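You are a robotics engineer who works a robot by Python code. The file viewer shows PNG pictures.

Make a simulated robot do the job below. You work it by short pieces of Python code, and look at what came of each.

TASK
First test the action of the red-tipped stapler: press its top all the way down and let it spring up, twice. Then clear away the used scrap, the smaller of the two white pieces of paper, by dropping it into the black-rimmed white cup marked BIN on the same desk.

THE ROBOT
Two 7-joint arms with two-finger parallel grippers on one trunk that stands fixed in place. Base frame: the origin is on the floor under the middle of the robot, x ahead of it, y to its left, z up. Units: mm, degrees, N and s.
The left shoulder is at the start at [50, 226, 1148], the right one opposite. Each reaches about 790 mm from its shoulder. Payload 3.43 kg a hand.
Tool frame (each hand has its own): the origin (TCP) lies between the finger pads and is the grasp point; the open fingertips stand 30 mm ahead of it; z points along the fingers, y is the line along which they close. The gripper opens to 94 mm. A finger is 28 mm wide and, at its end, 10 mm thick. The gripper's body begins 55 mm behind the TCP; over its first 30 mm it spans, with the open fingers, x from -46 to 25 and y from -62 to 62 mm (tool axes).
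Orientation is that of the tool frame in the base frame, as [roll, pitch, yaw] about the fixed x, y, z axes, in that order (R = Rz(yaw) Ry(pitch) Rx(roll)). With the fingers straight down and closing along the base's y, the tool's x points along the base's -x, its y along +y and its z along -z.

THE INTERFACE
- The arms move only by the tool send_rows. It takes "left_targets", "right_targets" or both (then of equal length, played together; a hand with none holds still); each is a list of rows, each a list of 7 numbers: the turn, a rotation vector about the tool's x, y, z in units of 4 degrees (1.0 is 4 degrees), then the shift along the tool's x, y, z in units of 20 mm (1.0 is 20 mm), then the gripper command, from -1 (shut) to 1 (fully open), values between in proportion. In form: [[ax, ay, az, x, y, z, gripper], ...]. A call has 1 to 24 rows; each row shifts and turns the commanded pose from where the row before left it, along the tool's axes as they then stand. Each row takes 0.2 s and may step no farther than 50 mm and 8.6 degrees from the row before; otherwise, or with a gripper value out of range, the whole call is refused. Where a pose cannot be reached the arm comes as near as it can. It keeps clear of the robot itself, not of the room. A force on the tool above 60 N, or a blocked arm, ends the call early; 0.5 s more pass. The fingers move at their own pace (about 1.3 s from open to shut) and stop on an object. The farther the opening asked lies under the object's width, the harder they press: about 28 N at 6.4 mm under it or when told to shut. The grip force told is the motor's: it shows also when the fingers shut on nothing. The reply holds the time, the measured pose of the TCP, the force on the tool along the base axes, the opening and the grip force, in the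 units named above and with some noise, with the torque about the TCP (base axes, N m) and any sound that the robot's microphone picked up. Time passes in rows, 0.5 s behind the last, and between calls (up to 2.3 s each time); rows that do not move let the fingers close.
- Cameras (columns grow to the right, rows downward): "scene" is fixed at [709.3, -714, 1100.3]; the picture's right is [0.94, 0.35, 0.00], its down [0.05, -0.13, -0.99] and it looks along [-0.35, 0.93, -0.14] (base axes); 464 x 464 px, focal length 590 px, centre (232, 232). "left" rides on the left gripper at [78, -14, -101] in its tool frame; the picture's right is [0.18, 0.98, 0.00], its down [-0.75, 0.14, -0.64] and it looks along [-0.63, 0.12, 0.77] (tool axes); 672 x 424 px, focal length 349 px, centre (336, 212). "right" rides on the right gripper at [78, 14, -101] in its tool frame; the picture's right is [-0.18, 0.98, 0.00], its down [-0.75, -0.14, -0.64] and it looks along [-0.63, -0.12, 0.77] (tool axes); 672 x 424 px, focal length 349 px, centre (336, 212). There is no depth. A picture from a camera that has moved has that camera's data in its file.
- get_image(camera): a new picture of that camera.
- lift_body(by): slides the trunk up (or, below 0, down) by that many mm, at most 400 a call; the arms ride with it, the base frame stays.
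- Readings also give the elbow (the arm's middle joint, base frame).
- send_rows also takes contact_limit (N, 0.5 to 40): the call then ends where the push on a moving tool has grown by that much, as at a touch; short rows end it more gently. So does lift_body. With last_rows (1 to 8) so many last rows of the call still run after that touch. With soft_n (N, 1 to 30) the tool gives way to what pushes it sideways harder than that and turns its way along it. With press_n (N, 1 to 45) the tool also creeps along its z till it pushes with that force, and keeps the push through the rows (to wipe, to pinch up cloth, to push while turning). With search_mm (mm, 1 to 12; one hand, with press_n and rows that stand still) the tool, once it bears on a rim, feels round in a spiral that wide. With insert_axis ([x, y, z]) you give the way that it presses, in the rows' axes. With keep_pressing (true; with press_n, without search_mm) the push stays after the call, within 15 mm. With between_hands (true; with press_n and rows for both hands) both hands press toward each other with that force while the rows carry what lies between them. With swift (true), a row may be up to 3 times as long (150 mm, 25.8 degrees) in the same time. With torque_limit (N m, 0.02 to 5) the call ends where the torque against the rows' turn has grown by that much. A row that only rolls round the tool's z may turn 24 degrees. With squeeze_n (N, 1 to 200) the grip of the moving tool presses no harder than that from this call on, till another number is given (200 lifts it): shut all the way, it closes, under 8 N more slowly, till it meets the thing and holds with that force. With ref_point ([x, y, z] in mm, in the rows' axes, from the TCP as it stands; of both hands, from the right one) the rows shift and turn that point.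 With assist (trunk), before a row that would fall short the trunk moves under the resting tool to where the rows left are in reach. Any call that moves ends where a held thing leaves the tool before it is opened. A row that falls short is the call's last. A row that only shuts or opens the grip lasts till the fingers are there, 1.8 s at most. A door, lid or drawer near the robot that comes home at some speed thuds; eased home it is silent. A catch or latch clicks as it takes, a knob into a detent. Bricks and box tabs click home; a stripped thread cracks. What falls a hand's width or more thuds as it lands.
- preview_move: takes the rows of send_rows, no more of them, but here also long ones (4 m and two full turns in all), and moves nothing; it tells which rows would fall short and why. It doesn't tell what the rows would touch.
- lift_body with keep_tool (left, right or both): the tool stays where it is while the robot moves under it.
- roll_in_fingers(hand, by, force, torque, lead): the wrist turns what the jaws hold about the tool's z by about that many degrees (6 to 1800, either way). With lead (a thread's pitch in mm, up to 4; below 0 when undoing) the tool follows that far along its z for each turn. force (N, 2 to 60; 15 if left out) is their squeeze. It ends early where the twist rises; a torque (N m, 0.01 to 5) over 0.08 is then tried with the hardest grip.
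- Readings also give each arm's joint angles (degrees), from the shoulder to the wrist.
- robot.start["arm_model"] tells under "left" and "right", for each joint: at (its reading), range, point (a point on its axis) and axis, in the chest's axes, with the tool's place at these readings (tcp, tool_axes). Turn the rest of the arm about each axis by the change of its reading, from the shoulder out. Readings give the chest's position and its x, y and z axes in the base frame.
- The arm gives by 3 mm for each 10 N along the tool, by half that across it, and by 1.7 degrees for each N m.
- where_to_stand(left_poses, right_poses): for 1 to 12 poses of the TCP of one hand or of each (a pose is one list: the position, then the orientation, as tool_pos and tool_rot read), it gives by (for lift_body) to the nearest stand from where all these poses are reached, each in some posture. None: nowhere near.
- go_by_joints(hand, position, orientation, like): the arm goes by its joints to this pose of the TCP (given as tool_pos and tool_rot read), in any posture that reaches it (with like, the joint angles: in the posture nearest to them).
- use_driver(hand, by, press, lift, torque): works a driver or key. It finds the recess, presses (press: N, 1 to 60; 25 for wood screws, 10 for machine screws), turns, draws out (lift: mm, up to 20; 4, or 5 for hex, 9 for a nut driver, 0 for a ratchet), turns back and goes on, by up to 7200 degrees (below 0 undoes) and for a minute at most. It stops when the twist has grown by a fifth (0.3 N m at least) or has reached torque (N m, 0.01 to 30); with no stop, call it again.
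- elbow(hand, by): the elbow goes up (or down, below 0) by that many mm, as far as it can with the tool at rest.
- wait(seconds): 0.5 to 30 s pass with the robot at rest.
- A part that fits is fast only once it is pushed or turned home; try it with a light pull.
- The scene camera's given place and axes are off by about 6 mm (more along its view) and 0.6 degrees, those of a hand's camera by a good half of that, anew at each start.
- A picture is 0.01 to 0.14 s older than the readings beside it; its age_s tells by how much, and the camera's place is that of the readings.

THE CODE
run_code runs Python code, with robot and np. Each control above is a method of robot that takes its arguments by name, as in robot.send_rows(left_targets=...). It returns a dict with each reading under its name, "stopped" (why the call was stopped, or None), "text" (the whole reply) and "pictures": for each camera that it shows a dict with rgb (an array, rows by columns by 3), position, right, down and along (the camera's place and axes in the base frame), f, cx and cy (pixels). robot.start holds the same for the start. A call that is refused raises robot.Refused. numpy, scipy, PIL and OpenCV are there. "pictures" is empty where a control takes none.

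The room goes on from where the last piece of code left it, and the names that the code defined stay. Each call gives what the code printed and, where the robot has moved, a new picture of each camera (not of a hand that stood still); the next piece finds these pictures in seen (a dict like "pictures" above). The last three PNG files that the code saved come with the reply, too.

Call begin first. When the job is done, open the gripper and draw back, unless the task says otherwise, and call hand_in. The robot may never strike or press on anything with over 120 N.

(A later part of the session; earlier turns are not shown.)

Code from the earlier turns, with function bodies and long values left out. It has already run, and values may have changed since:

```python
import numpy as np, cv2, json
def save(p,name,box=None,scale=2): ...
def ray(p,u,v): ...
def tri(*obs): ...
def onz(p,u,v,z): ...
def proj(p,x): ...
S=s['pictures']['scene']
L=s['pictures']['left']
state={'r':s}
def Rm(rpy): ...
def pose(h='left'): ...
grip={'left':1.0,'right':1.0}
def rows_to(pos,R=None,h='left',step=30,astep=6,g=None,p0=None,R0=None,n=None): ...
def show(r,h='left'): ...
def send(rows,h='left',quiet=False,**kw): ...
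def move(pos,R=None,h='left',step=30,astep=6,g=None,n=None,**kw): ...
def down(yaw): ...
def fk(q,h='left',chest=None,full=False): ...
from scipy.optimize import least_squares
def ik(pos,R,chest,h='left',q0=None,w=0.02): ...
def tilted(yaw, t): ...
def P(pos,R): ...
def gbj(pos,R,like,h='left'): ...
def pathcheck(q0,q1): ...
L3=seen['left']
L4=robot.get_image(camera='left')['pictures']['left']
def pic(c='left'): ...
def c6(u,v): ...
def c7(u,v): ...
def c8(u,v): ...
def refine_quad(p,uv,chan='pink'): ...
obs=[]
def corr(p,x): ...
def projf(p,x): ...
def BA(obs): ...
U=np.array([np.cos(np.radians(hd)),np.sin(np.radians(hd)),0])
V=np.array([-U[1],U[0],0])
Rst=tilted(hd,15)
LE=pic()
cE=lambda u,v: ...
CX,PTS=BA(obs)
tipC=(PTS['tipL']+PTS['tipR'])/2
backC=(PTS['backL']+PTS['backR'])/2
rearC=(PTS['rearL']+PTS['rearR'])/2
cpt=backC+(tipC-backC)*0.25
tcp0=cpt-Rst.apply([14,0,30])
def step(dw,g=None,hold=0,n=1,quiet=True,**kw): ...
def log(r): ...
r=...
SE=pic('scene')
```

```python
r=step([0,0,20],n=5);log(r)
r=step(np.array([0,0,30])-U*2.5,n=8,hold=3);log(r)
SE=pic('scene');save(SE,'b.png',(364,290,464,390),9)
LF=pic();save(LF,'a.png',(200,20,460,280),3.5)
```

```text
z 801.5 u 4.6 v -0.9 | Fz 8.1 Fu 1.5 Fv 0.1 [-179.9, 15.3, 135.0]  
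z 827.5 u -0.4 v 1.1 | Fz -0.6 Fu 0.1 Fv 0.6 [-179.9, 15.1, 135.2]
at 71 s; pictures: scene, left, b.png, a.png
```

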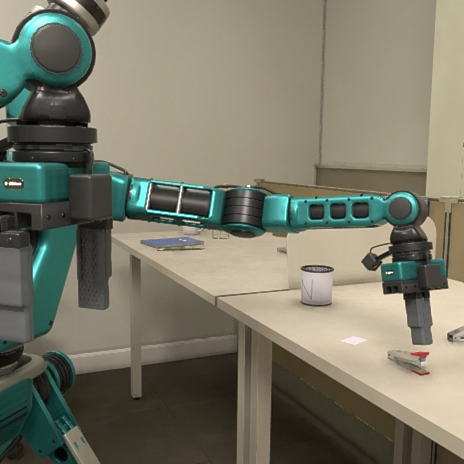

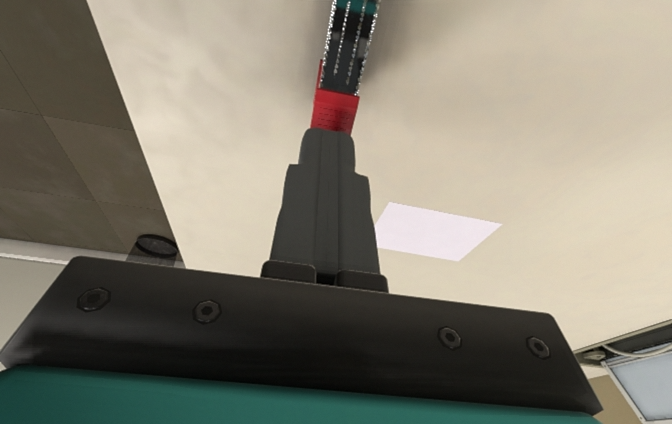

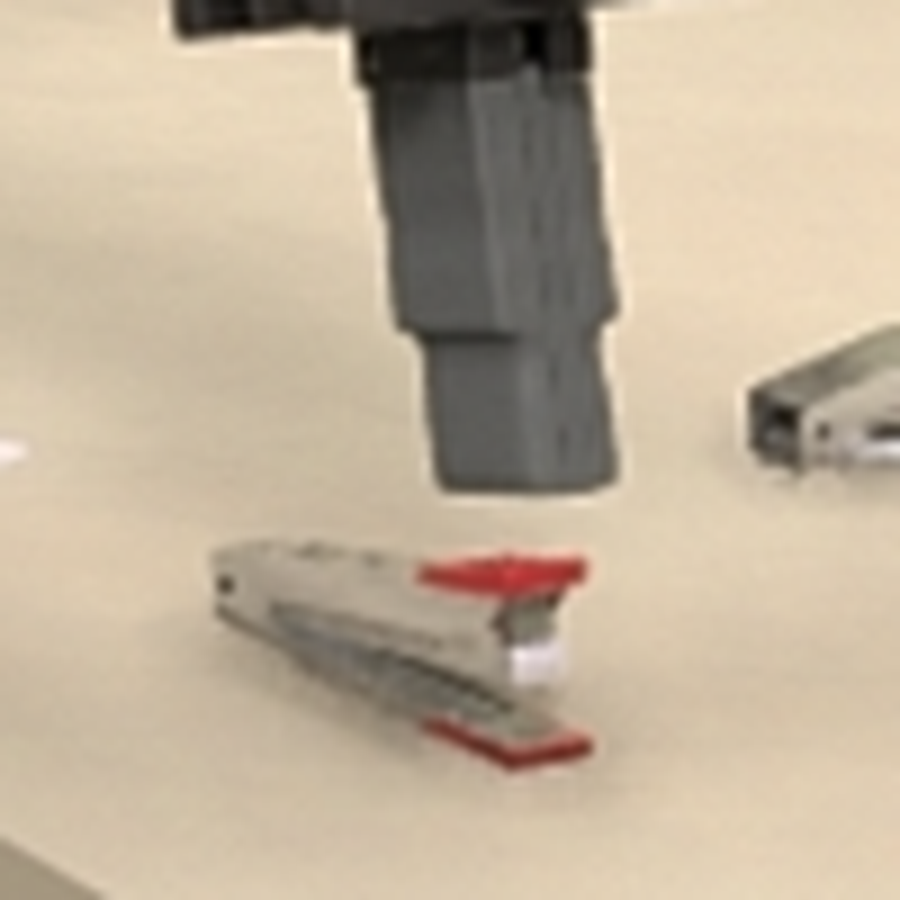

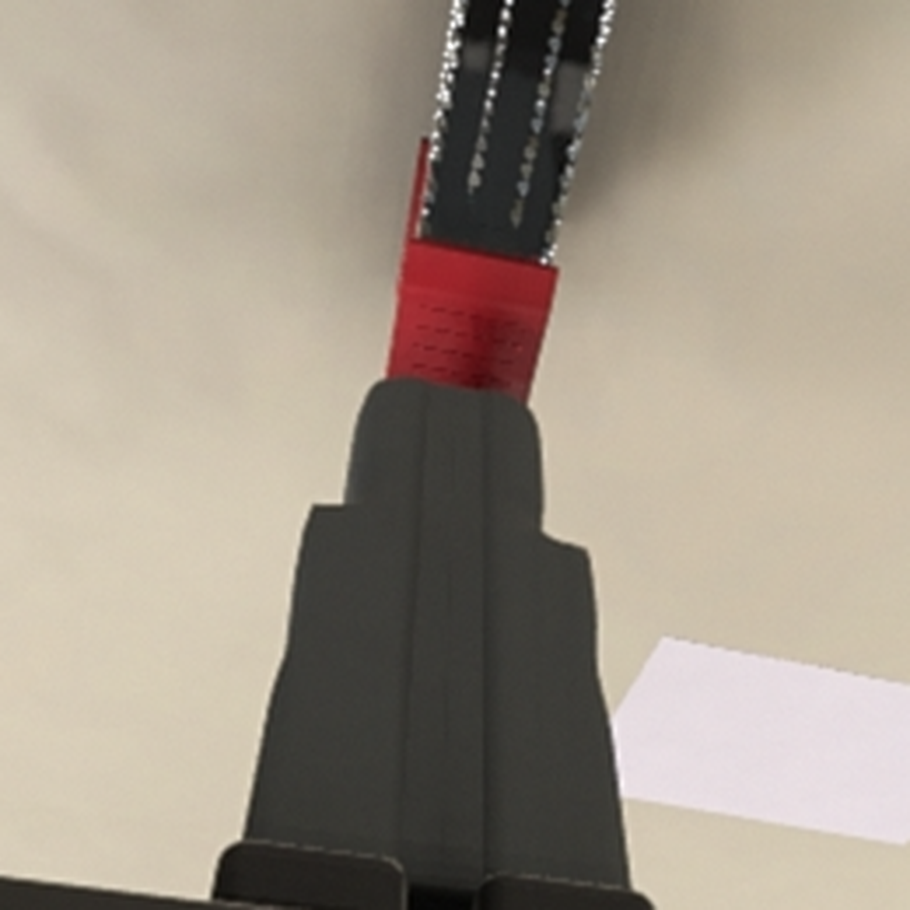

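```python
r=step(np.array([0,0,-10])+V*1.2+U*0.5,n=5,hold=2);log(r)
r=step(np.array([0,0,-18])+U*2.0,n=12,hold=3);log(r)
for k in range(10):
    r=step([0,0,-2.5],n=2,hold=3);log(r)
    if r['left_contact_force'][2]>35 or r['stopped']: break
SE=pic('scene');save(SE,'b.png',(364,290,464,390),9)
```

```text
z 816.2 u 0.6 v 0.2 | Fz -0.9 Fu 0.3 Fv -0.1 [-179.9, 15.0, 135.2]  
z 803.9 u 4.9 v 1.3 | Fz 7.8 Fu -1.3 Fv -0.8 [-179.9, 15.3, 135.1]  
z 801.2 u 4.2 v 0.7 | Fz 9.0 Fu 0.6 Fv -1.2 [-179.8, 15.3, 135.1]  
z 801.0 u 4.4 v 0.7 | Fz 11.8 Fu -1.2 Fv -0.9 [-180.0, 15.2, 135.1]  
z 800.9 u 4.5 v 0.7 | Fz 15.8 Fu -1.7 Fv -0.7 [179.9, 15.4, 135.1]  
z 800.9 u 4.4 v 0.5 | Fz 18.4 Fu -0.1 Fv 1.1 [179.8, 15.5, 135.0]  
z 800.8 u 4.5 v 0.5 | Fz 22.4 Fu -0.9 Fv 0.9 [179.7, 15.5, 135.0]  
z 800.7 u 4.7 v 0.7 | Fz 28.2 Fu -2.5 Fv -1.4 [179.8, 15.5, 135.0]  
z 800.7 u 4.9 v 0.8 | Fz 30.6 Fu -2.9 Fv -2.3 [179.9, 15.5, 135.1]  
z 800.7 u 4.6 v 0.8 | Fz 33.7 Fu -3.2 Fv -3.2 [179.8, 15.5, 135.0]  
z 800.7 u 4.7 v 0.7 | Fz 36.8 Fu -3.5 Fv -0.3 [179.4, 15.6, 135.0]
at 85 s; pictures: scene, left, b.png
```

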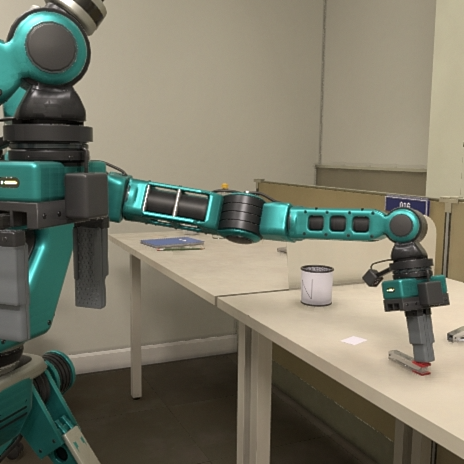

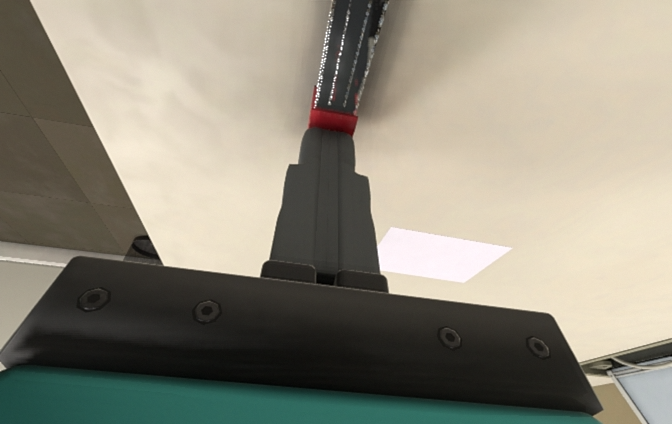

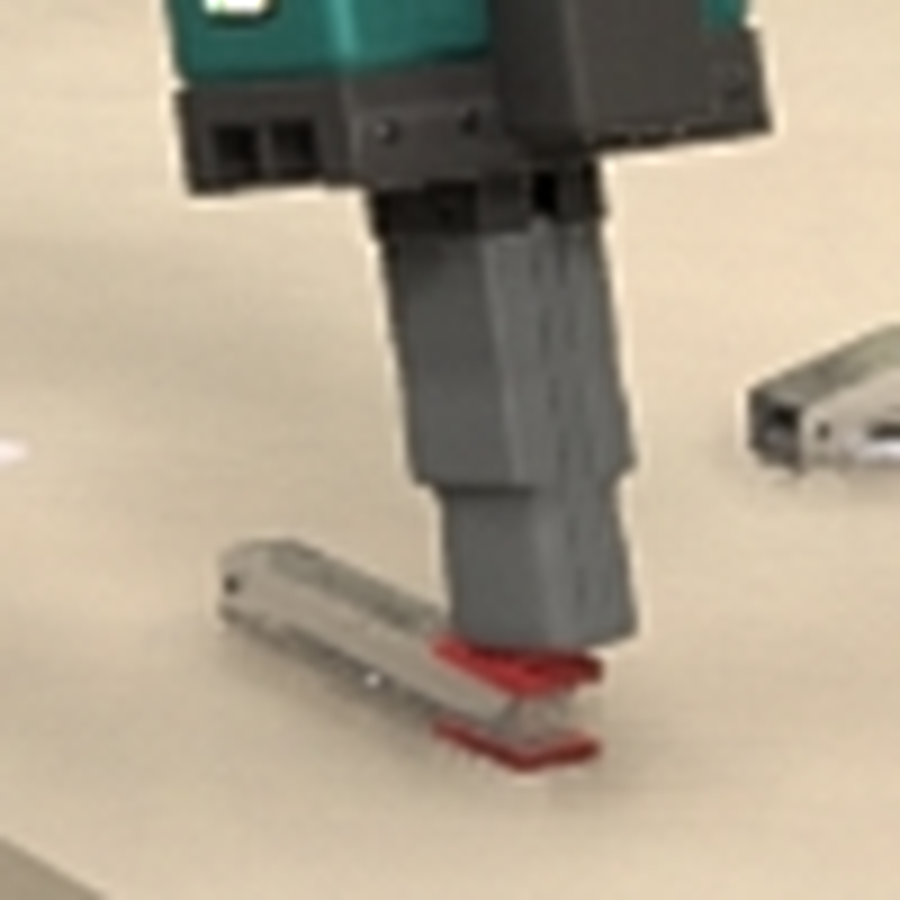

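```python
r=step([0,0,20],n=5);log(r)
r=step(np.array([0,0,35])-U*2.5,n=8,hold=3);log(r)
SE=pic('scene');save(SE,'b.png',(364,290,464,390),9)
r=move([620,300,870],tilted(-41,8))
sc=np.mean([PTS['s%d'%i] for i in range(4)],0);e1=(PTS['s1']-PTS['s0']+PTS['s2']-PTS['s3'])/2;e2=(PTS['s3']-PTS['s0']+PTS['s2']-PTS['s1'])/2
print(sc,e1,np.linalg.norm(e1),e2,np.linalg.norm(e2),np.degrees(np.arctan2(e2[1],e2[0])))
r=move(sc+[0,0,75],down(-25),g=0.3)
r=robot.wait(seconds=0.6);state['r']=r
LG=pic();save(LG,'a.png',(200,20,460,280),3.5)
```

```text
z 801.8 u 3.9 v 0.5 | Fz 9.0 Fu 1.9 Fv 1.5 [179.9, 15.4, 135.0]  
z 831.2 u 2.6 v 0.7 | Fz 0.5 Fu -0.8 Fv -0.2 [-179.8, 15.1, 135.3]  
t 90.1 stop None pos [617.8, 300.5, 870.1] rot [179.8, 8.2, 138.9] F [-0.6, 0.7, -0.1] T [0.02, -0.05, -0.02] w 0.0 gf 20.5
   | left joints allow a turn about the tool's z of: [140.0, -200.0]
[537.225 380.15  750.1  ] [18.85 40.8  -0.1 ] 44.94410417396259 [ 29.85 -13.8    0.  ] 32.885597151336654 -24.811646317006453
t 91.5 stop None pos [537.6, 381.7, 824.5] rot [-179.9, 0.1, 155.0] F [0.0, -0.9, 0.0] T [0.04, -0.02, 0.0] w 61.5 gf 0.0
   | left joints allow a turn about the tool's z of: [160.0, -180.0]
at 92 s; pictures: scene, left, b.png, a.png
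```

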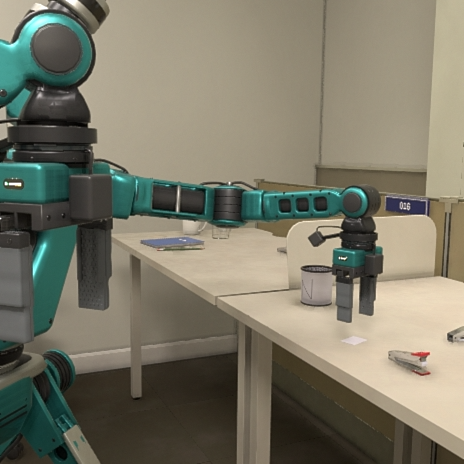

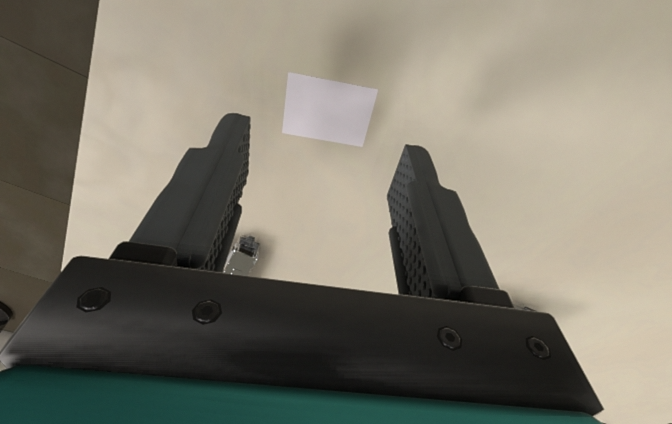

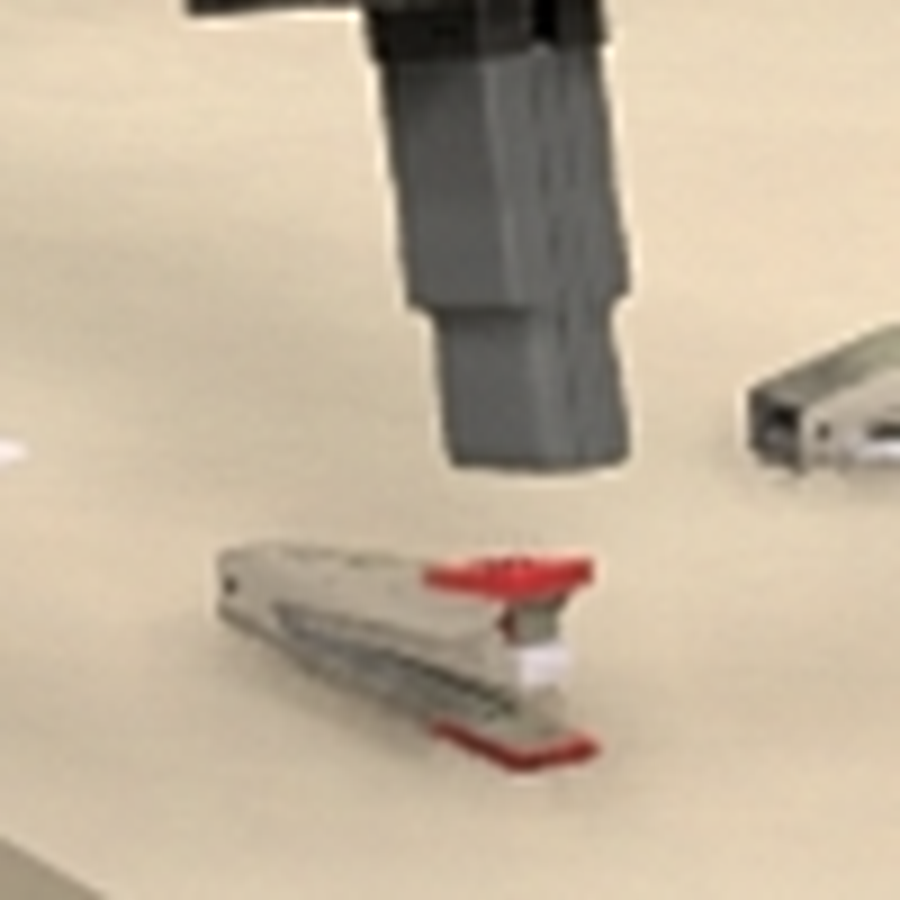

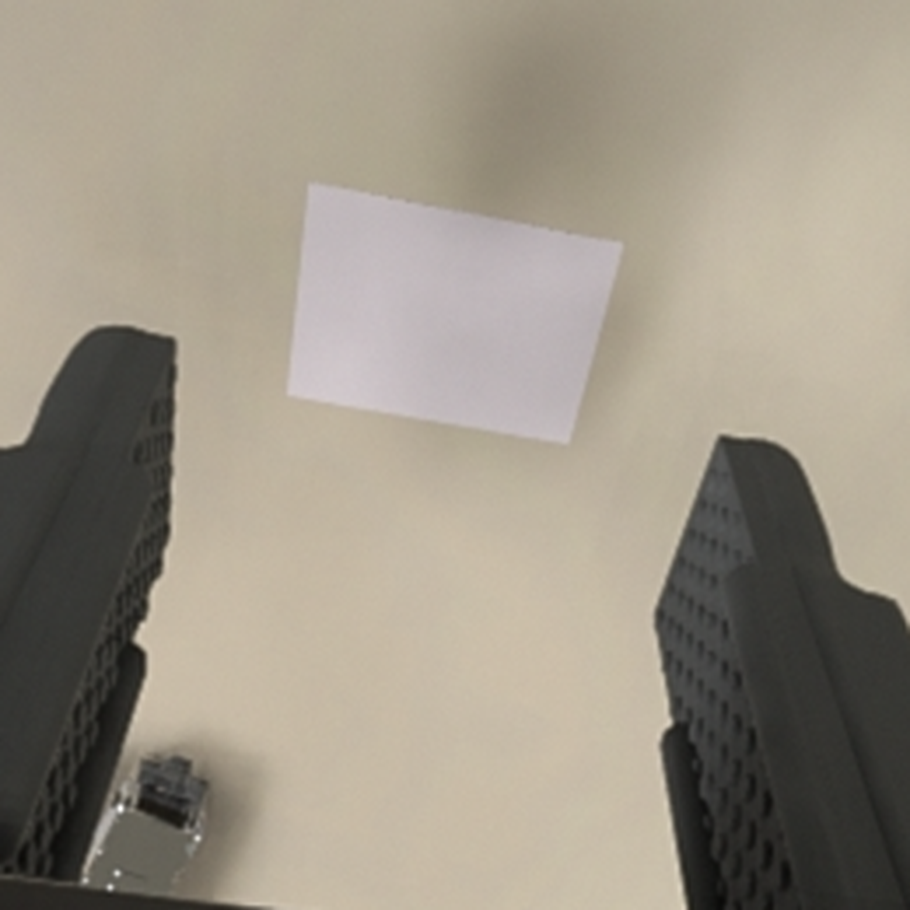

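```python
def paper_from(p,uv,z=750.0):
    q=refine_quad(p,uv);pc=corr(p,CX);W=np.array([onz(pc,*x,z) for x in q])
    c=W.mean(0);a=(W[1]-W[0]+W[2]-W[3])/2;b=(W[3]-W[0]+W[2]-W[1])/2
    print('paper',c.round(1),'sides',np.linalg.norm(a).round(1),np.linalg.norm(b).round(1),'heading',np.degrees(np.arctan2(b[1],b[0])).round(1),(np.degrees(np.arctan2(a[1],a[0]))-90).round(1))
    return c,W
sc,W=paper_from(LG,[(288.5,72),(378,89),(363,147),(282,133)])
def gw(w): return float(w/94*2-1)
r=move([sc[0],sc[1],790],down(-24.8),g=gw(30),step=10)
r=robot.wait(seconds=0.6);state['r']=r;show(r)
r=move([sc[0],sc[1],784],down(-24.8),step=3)
r=step([0,0,-7],n=7,contact_limit=2,quiet=False)
r=send([[0,0,0,0,0,0,grip['left']]]*8,press_n=6)
LH=pic();save(LH,'a.png',(200,20,460,280),3.5)
```

```text
paper [537.4 380.2 750. ] sides 44.9 32.9 heading -24.8 -24.5
t 93.2 stop None pos [539.3, 378.5, 791.2] rot [179.8, -0.3, 155.0] F [0.1, 0.1, 0.1] T [-0.02, 0.0, -0.01] w 30.4 gf 0.1
   | left joints allow a turn about the tool's z of: [160.0, -180.0]
t 93.8 stop None pos [539.1, 378.6, 791.5] rot [179.8, -0.3, 155.0] F [-0.2, 0.5, 1.5] T [-0.04, -0.02, 0.01] w 30.4 gf 0.0
t 94.8 stop None pos [534.9, 379.3, 783.4] rot [-179.8, 0.0, 155.4] F [-0.1, -0.1, 0.1] T [0.03, -0.03, 0.03] w 30.4 gf 0.0
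   | left joints allow a turn about the tool's z of: [160.0, -180.0]
t 96.2 stop stopped in row 4 (left hand): the force on the tool changed by as much as was asked; the commanded pose now lies on the row's line, as far along as the tool got pos [536.4, 380.5, 781.4] rot [-179.8, 0.0, 155.4] F [0.3, -0.1, -0.9] T [-0.01, -0.01, -0.02] w 30.4 gf 0.1
   | left joints allow a turn about the tool's z of: [160.0, -180.0]
   | stopped in row 4 (left hand): the force on the tool changed by as much as was asked; the commanded pose now lies on the row's line, as far along as the tool got
t 98.0 stop None pos [536.5, 380.6, 781.3] rot [180.0, 0.1, 155.5] F [-1.3, 0.0, 7.4] T [0.03, 0.02, 0.0] w 30.4 gf 0.2
   | left joints allow a turn about the tool's z of: [160.0, -180.0]
at 98 s; pictures: scene, left, a.png
```

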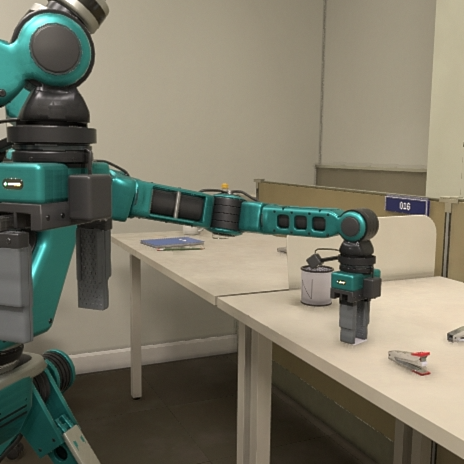

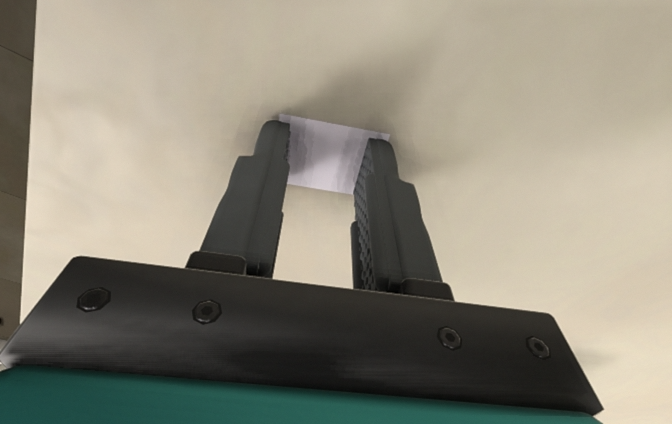

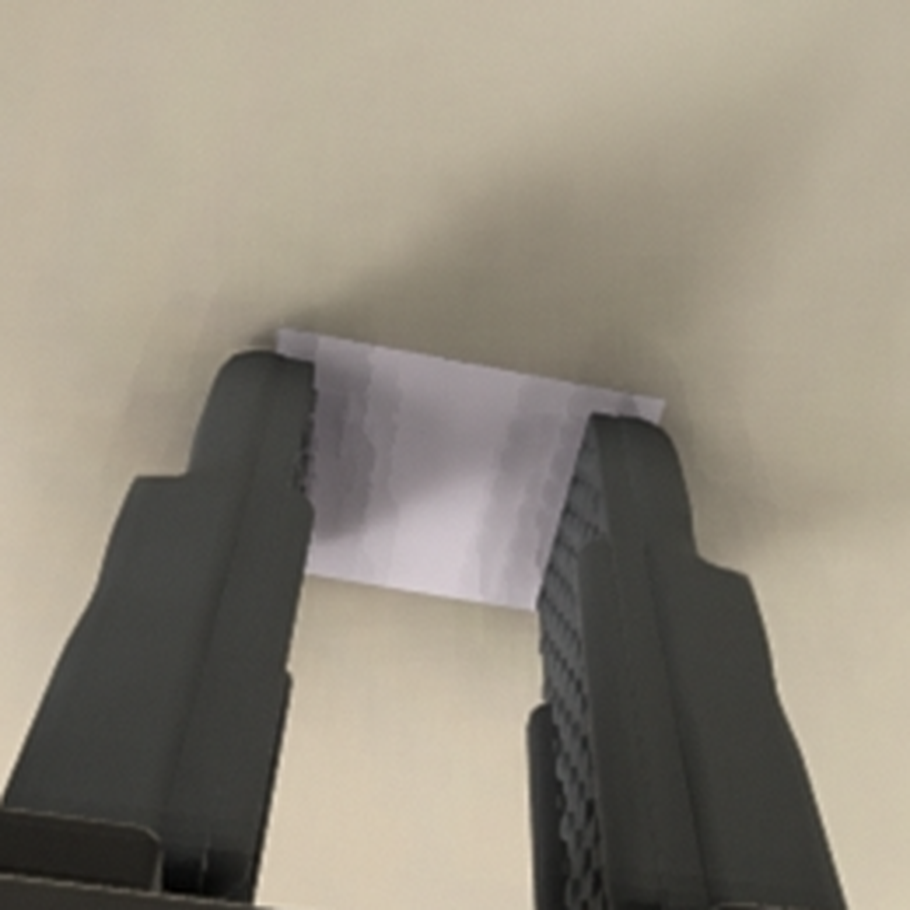

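```python
r=send([[0,0,0,0,0,0,gw(w)] for w in (26,22,18,18,18,18)],press_n=6)
LI=pic();save(LI,'a.png',(200,20,460,280),3.5)
SE=pic('scene');save(SE,'b.png',(314,280,394,360),10)
```

```text
t 100.5 stop None pos [536.4, 380.7, 781.3] rot [-179.8, -0.1, 155.6] F [-0.2, 0.1, 4.7] T [0.09, -0.02, 0.0] w 16.7 gf 0.1
   | left joints allow a turn about the tool's z of: [160.0, -180.0]
at 100 s; pictures: scene, left, a.png, b.png
```

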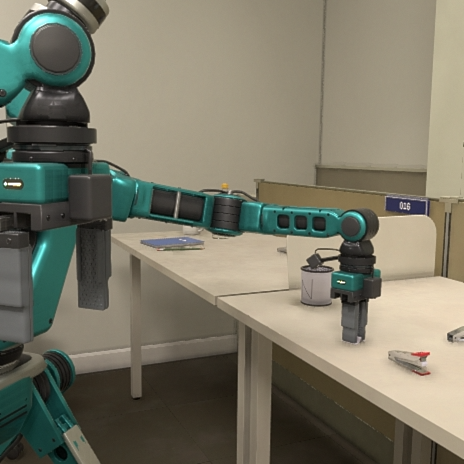

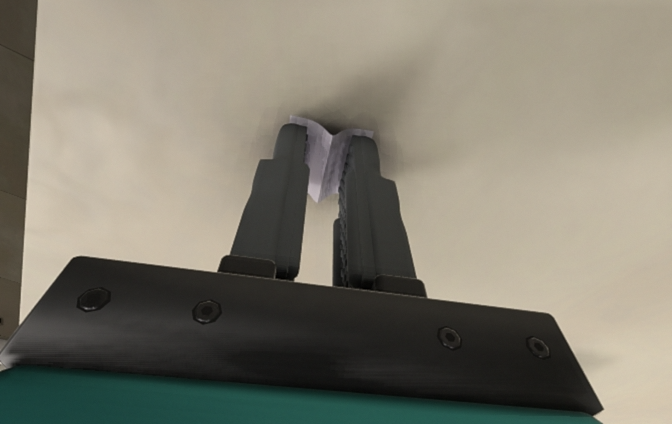

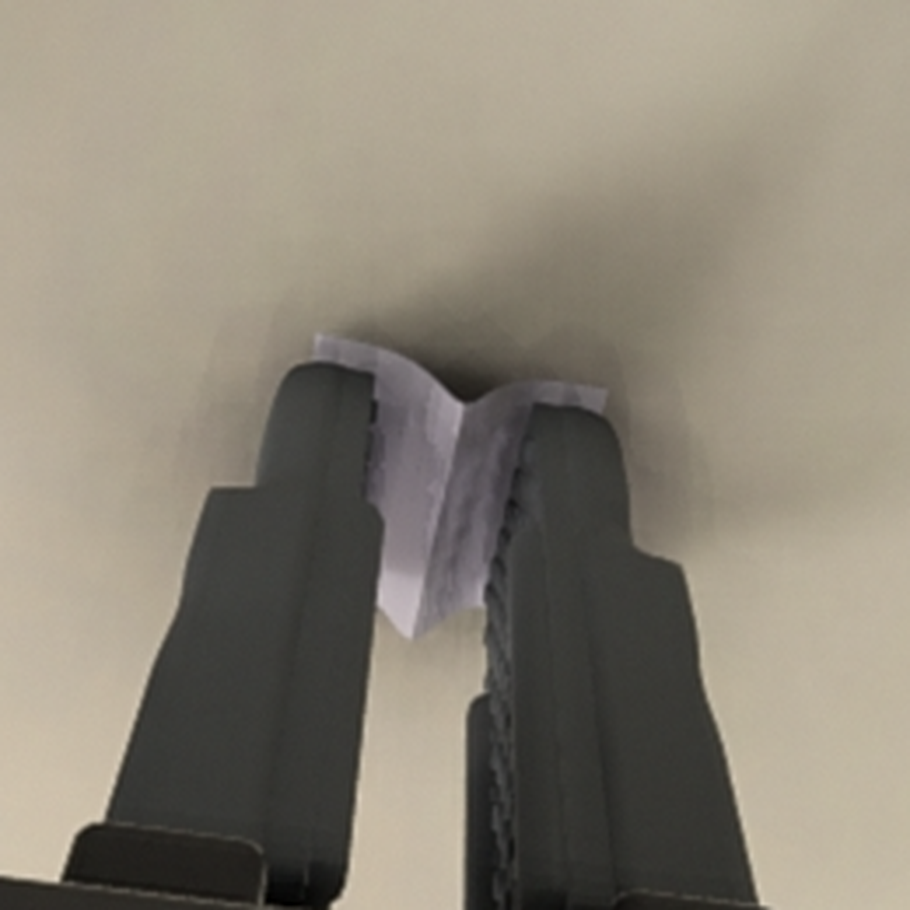

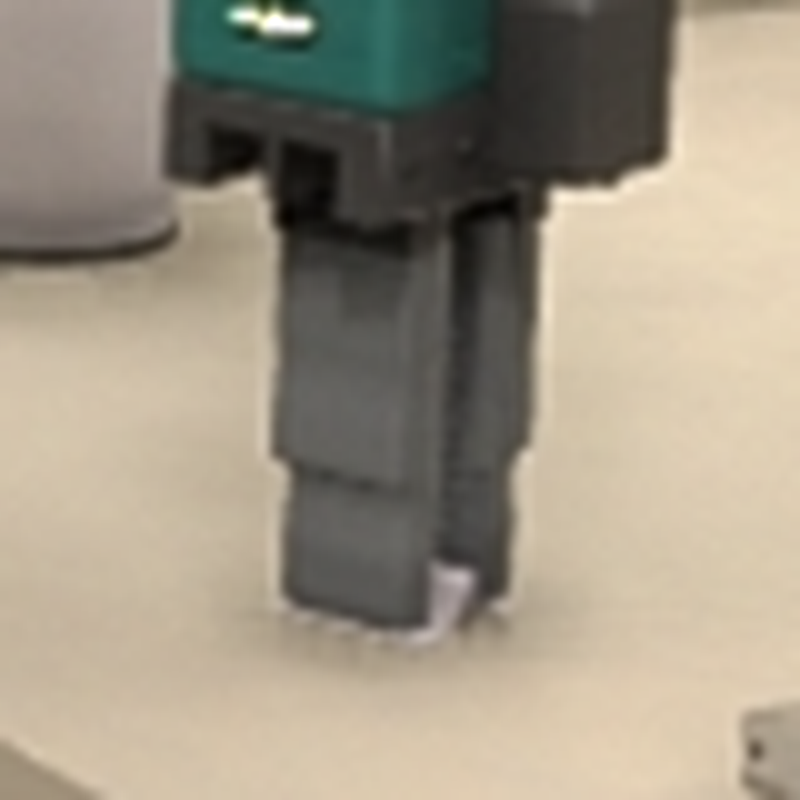

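```python
r=send([[0,0,0,0,0,0,gw(w)] for w in (12,8,4,0,0,0,0)],press_n=5)
r=step([0,0,8],n=4,quiet=False)
r=step([0,0,22],n=5,hold=2,quiet=False)
LI=pic();save(LI,'a.png',(200,20,460,280),3.5)
SE=pic('scene');save(SE,'b.png',(314,280,394,360),10)
```

```text
t 107.5 stop None pos [536.3, 380.5, 781.3] rot [179.9, 0.3, 155.3] F [-0.1, -0.2, 4.5] T [0.04, 0.07, 0.02] w 1.8 gf 13.3
   | left joints allow a turn about the tool's z of: [160.0, -180.0]
t 108.6 stop None pos [535.7, 380.4, 785.8] rot [180.0, 0.1, 155.2] F [0.4, -0.3, 0.8] T [0.0, -0.01, 0.01] w 1.8 gf 13.2
   | left joints allow a turn about the tool's z of: [160.0, -180.0]
t 110.0 stop None pos [536.9, 382.0, 808.0] rot [180.0, 0.1, 155.2] F [0.4, -0.1, 0.6] T [-0.03, 0.01, 0.01] w 1.8 gf 13.5
   | left joints allow a turn about the tool's z of: [160.0, -180.0]
at 110 s; pictures: scene, left, a.png, b.png
```

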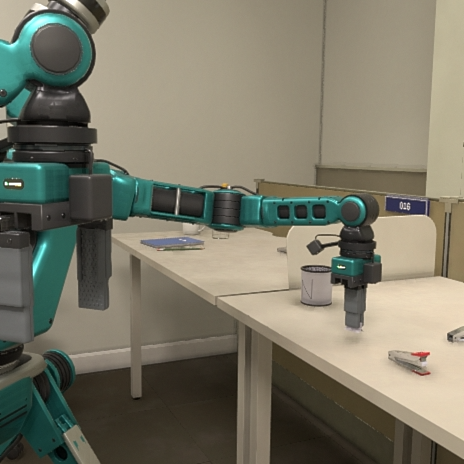

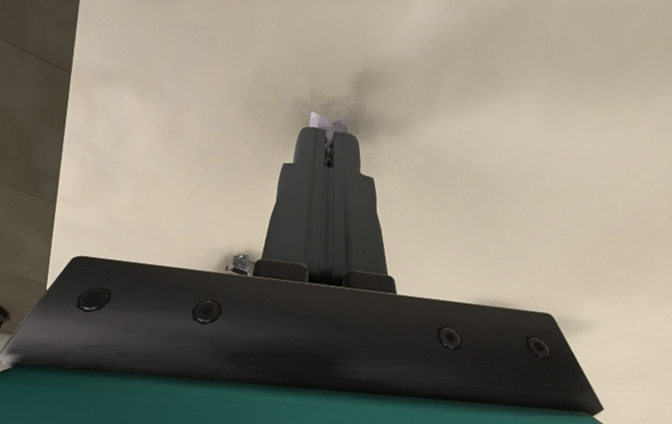

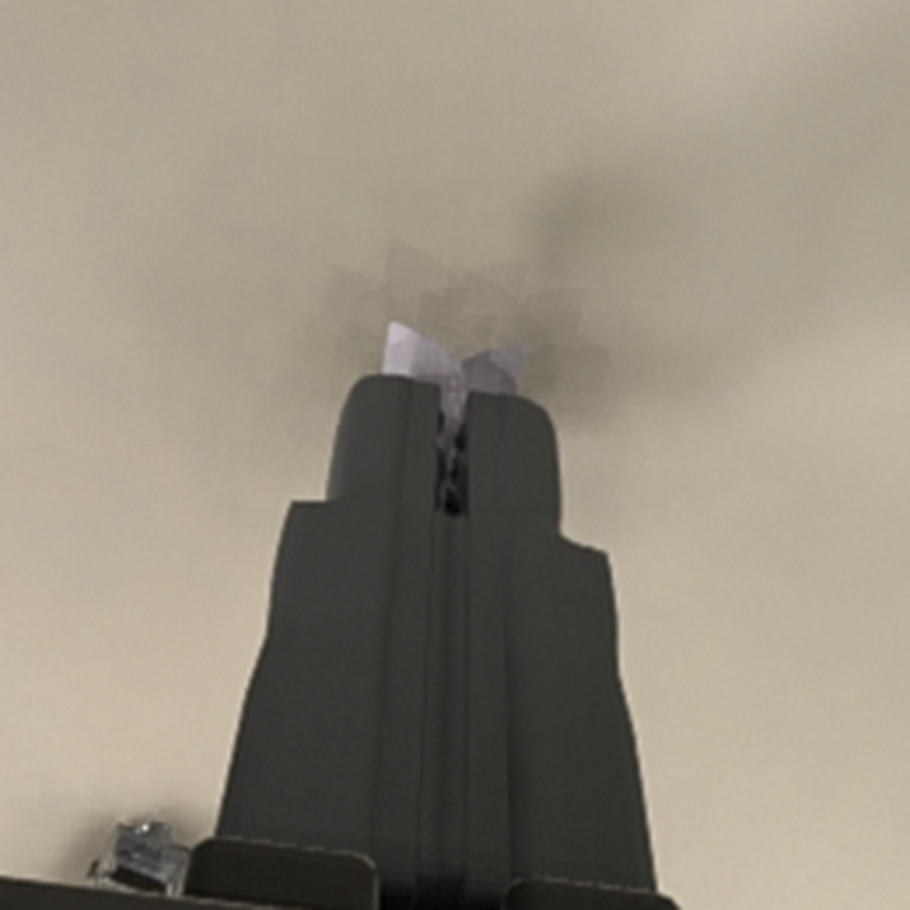

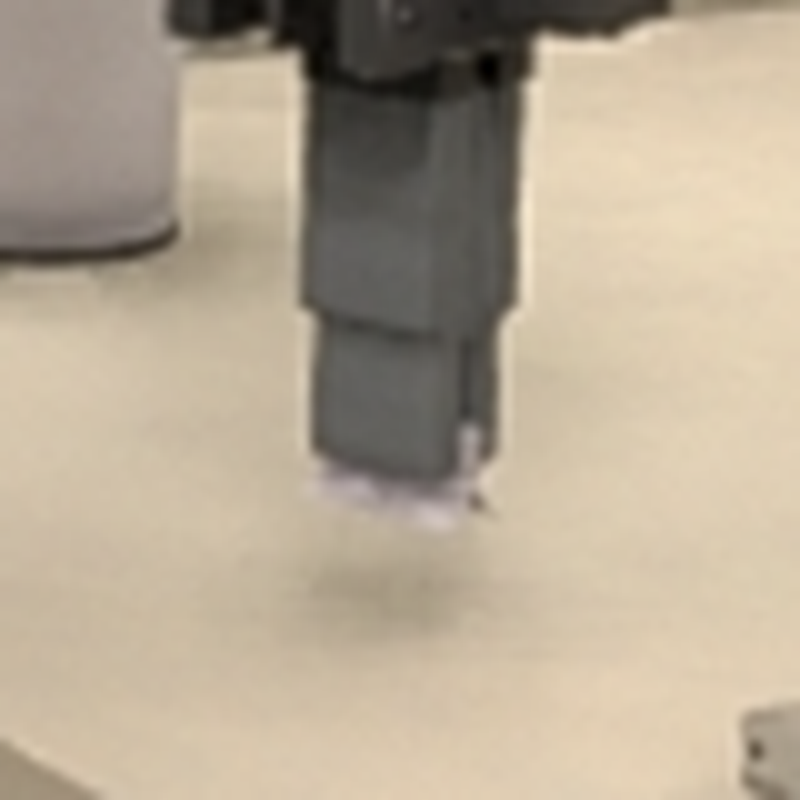

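```python
rim=[(L,u/2,v/2) for u,v in [(955,300),(1015,350),(1115,262),(1060,213)]]+[(L3,*x) for x in [(375,92),(482,78),(425,32),(425,136)]]+[(L4,200+u/3,v/3) for u,v in [(194,450),(482,462),(335,338),(345,577)]]
def f(x):
    out=[]
    for p,u,v in rim:
        o,d=ray(corr(p,CX),u,v);w=o+d*(x[2]-o[2])/d[2];out.append(np.linalg.norm(w[:2]-x[:2])-x[3])
    return out
o=least_squares(f,[412,641,825,38]);CUP=o.x;print(CUP.round(1),np.round(o.fun,1))
r=move([537,382,905],down(-25),step=15)
Rc=down(10)
tp=[CUP[0],CUP[1],CUP[2]+75]
rows=rows_to(tp,Rc,step=16);print(len(rows),robot.preview_move(left_targets=rows)['text'])
r=move(tp,Rc,step=16)
r=robot.wait(seconds=0.6);state['r']=r;show(r);print(r['left_joint angles'])
LJ=pic();save(LJ,'a.png',(180,0,480,280),3.2)
SE=pic('scene');save(SE,'b.png',(268,210,368,310),9)
```

```text
[406.7 637.1 830.3  40.1] [-0.6 -1.1 -0.4  0.8  0.7 -0.1  0.3  0.9 -0.5 -0.  -0.6  0.6]
t 111.8 stop None pos [537.0, 380.8, 906.2] rot [180.0, 0.2, 155.2] F [-0.8, 0.6, -0.8] T [0.04, 0.0, -0.01] w 1.8 gf 12.9
   | left joints allow a turn about the tool's z of: [160.0, -180.0]
18 every row is in reach
t 115.8 stop None pos [407.6, 636.4, 906.3] rot [-180.0, -0.1, -170.3] F [0.5, 0.0, 0.2] T [0.0, -0.01, -0.04] w 1.8 gf 13.5
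   | left joints allow a turn about the tool's z of: [160.0, -180.0]
t 116.4 stop None pos [407.8, 636.1, 906.0] rot [179.9, -0.2, -170.3] F [0.0, 0.0, -0.2] T [-0.04, 0.03, 0.01] w 1.8 gf 13.9
[81.5, 74.1, -61.4, 54.9, 75.9, -105.3, -12.0]
at 116 s; pictures: scene, left, a.png, b.png
```

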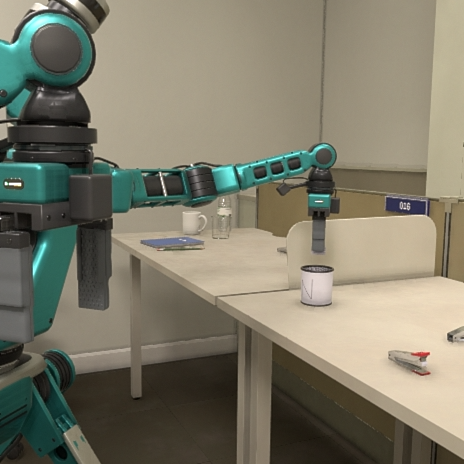

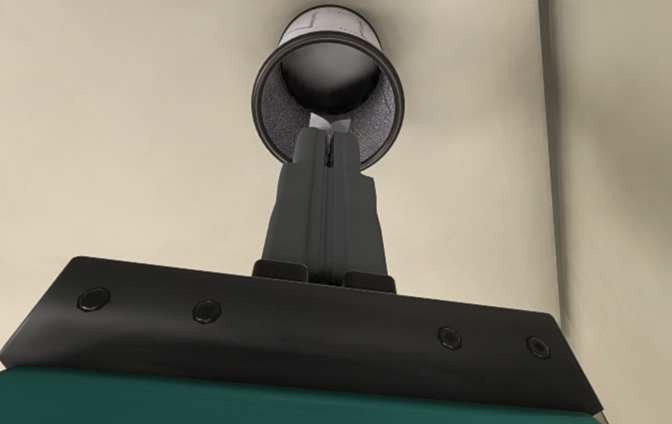

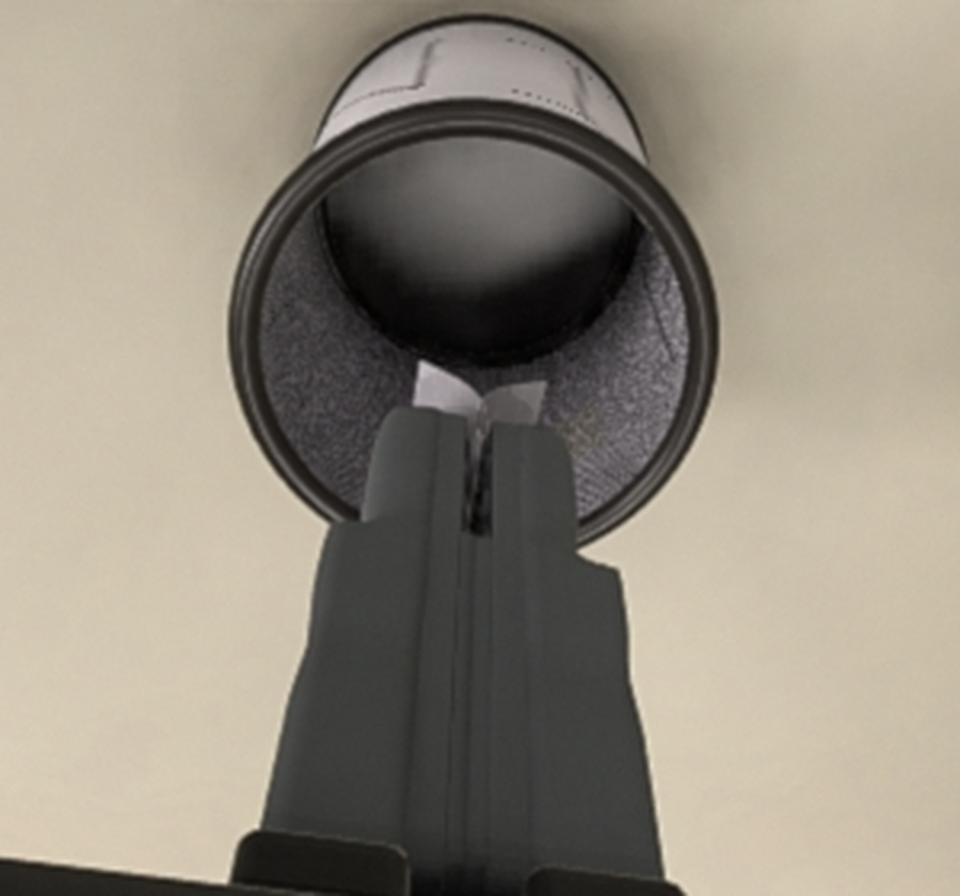

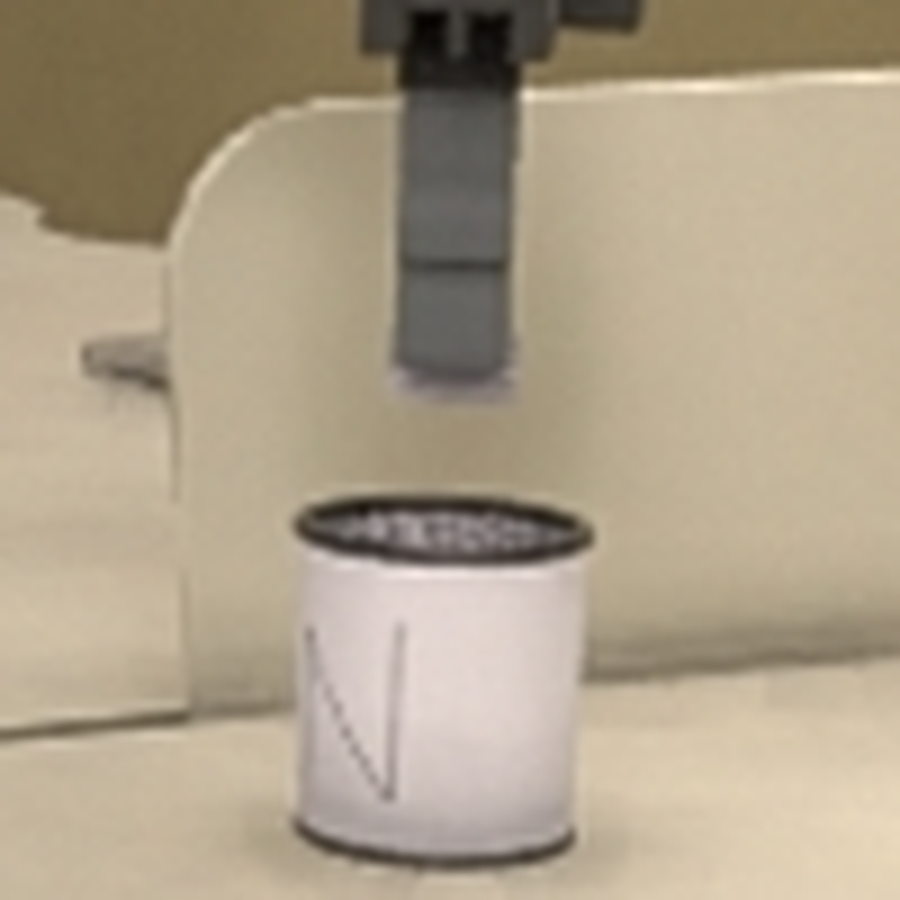

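```python
rim+=[(LJ,180+u/3.2,v/3.2) for u,v in [(227,330),(720,340),(480,98),(330,522),(585,545)]]
o=least_squares(f,CUP);CUP=o.x;print(CUP.round(1),np.round(o.fun,1))
r=move([CUP[0],CUP[1],875],Rc,step=8)
r=move([CUP[0],CUP[1],845],Rc,step=4,contact_limit=3)
LK=pic();save(LK,'a.png',(180,0,480,280),3.2)
if not r['stopped'] and np.linalg.norm(np.array(r['left_tool_pos'][:2])-CUP[:2])<4:
    r=send([[0,0,0,0,0,0,gw(w)] for w in (6,10,14,18,22,26,26,26,26,26)])
    r=robot.wait(seconds=1.5);state['r']=r;show(r)
LK2=pic();save(LK2,'b.png',(180,0,480,280),3.2)
```

```text
[406.4 636.2 831.5  40. ] [-0.7 -1.3 -0.3  1.   0.2  0.3  0.1  0.9 -1.3  0.7 -0.3  0.3  1.  -1.
 -0.3  0.9 -0.2]
t 117.6 stop None pos [405.7, 636.7, 874.2] rot [179.9, -0.2, -169.9] F [0.4, -0.2, -0.3] T [0.01, -0.02, -0.01] w 1.8 gf 13.3
   | left joints allow a turn about the tool's z of: [160.0, -180.0]
t 119.6 stop None pos [405.7, 636.6, 844.8] rot [-179.9, 0.0, -169.9] F [-0.1, 1.1, -0.2] T [-0.01, 0.01, 0.0] w 1.8 gf 13.5
   | left joints allow a turn about the tool's z of: [160.0, -180.0]
t 121.9 stop None pos [405.6, 636.7, 844.8] rot [-179.9, 0.0, -169.9] F [0.0, 0.9, -0.5] T [0.01, 0.01, 0.03] w 26.2 gf 0.1
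   | left joints allow a turn about the tool's z of: [160.0, -180.0]
t 123.4 stop None pos [405.6, 636.7, 844.7] rot [-179.9, 0.0, -169.9] F [-0.4, -0.2, -0.6] T [-0.04, 0.01, 0.01] w 26.2 gf 0.1
at 123 s; pictures: scene, left, a.png, b.png
```

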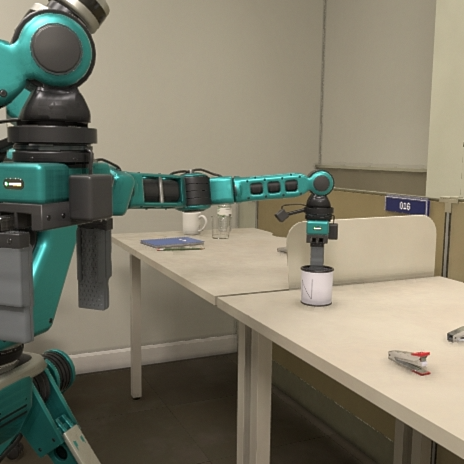

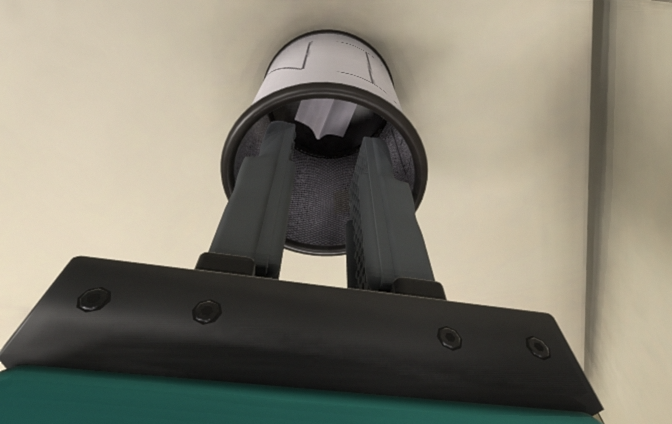

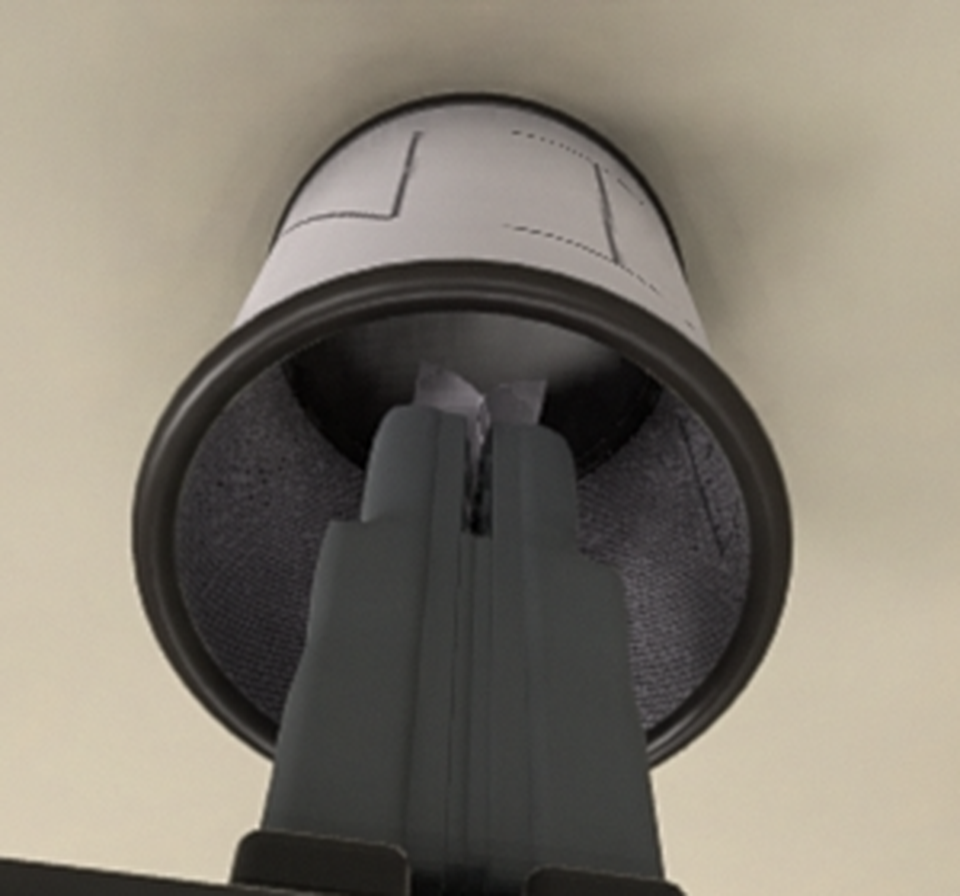

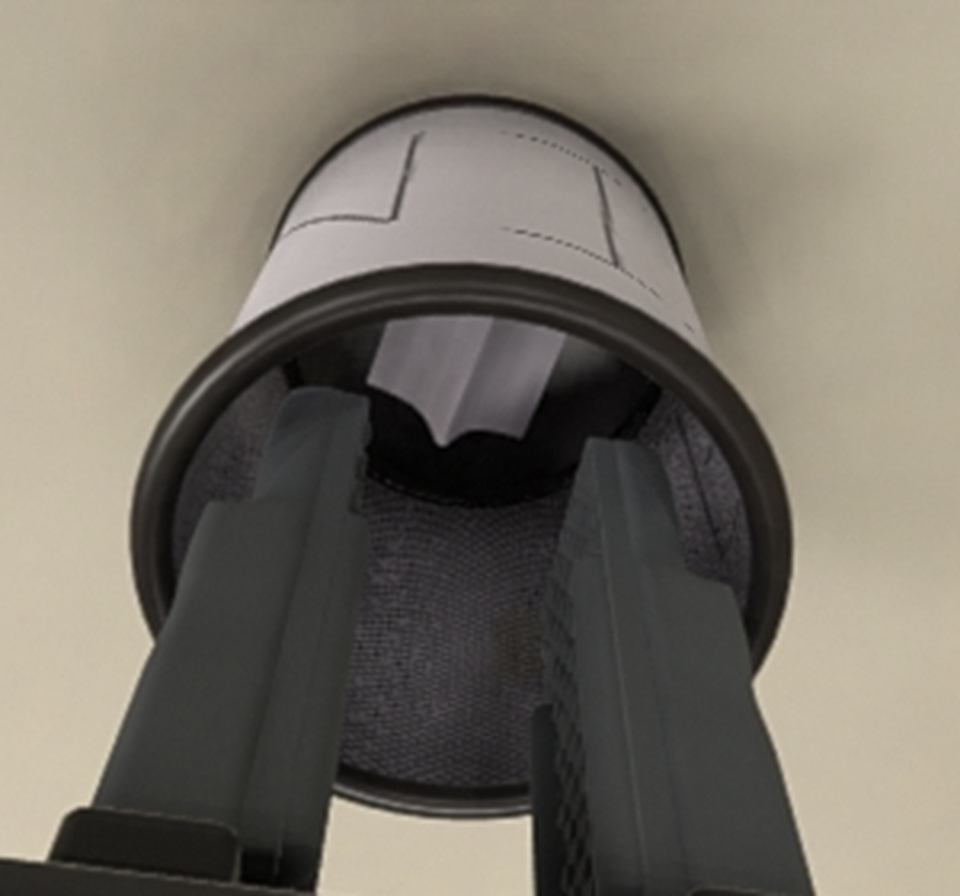

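```python
r=step([0,0,70],n=10,quiet=False)
r=send([[0,0,0,0,0,0,1.0]]*3)
LM=pic();save(LM,'a.png',(180,0,480,280),3.2)
r=move([400,470,950],down(-10),step=20)
r=robot.lift_body(by=100);state['r']=r;show(r)
r=move([380,430,1030],down(-15),step=20)
r=robot.wait(seconds=1);state['r']=r
SE=pic('scene')
a=np.asarray(S['rgb'])[200:432,232:464];b=np.asarray(SE['rgb'])[200:432,232:464]
save(np.concatenate([a,b],1),'b.png',None,3)
LN=pic()
for n in ('p0','p1','p2','p3','tipL','rearL'): print(n,proj(corr(LN,CX),PTS[n]))
```

```text
t 125.8 stop None pos [406.1, 636.5, 916.3] rot [-179.9, 0.0, -169.9] F [-0.9, -0.9, 0.4] T [0.0, 0.0, 0.02] w 26.2 gf 0.2
   | left joints allow a turn about the tool's z of: [160.0, -180.0]
t 127.3 stop None pos [406.0, 636.5, 916.3] rot [-179.9, 0.0, -169.9] F [0.5, 0.5, -0.7] T [0.01, -0.02, 0.0] w 94.0 gf 0.0
   | left joints allow a turn about the tool's z of: [160.0, -180.0]
t 129.6 stop None pos [399.7, 469.5, 949.9] rot [179.9, 0.0, 170.5] F [0.6, -1.1, -0.4] T [-0.01, -0.02, -0.01] w 94.0 gf 0.0
   | left joints allow a turn about the tool's z of: [170.0, -160.0]
t 131.4 stop None pos [398.5, 472.3, 1049.7] rot [179.9, -0.1, 169.9] F [-0.1, -0.3, 0.5] T [0.04, 0.01, 0.0] w 94.0 gf 0.1
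t 132.3 stop None pos [380.8, 427.9, 1030.5] rot [-180.0, 0.3, 165.2] F [-0.2, 0.5, -0.1] T [0.03, 0.0, 0.01] w 94.0 gf 0.0
   | left joints allow a turn about the tool's z of: [180.0, -160.0]
p0 [234.7 279.4]
p1 [276.9 302.5]
p2 [255.6 317. ]
p3 [214.4 295.7]
tipL [229.7 258.9]
rearL [261.9 217.1]
at 133 s; pictures: scene, right, left, a.png, b.png
```

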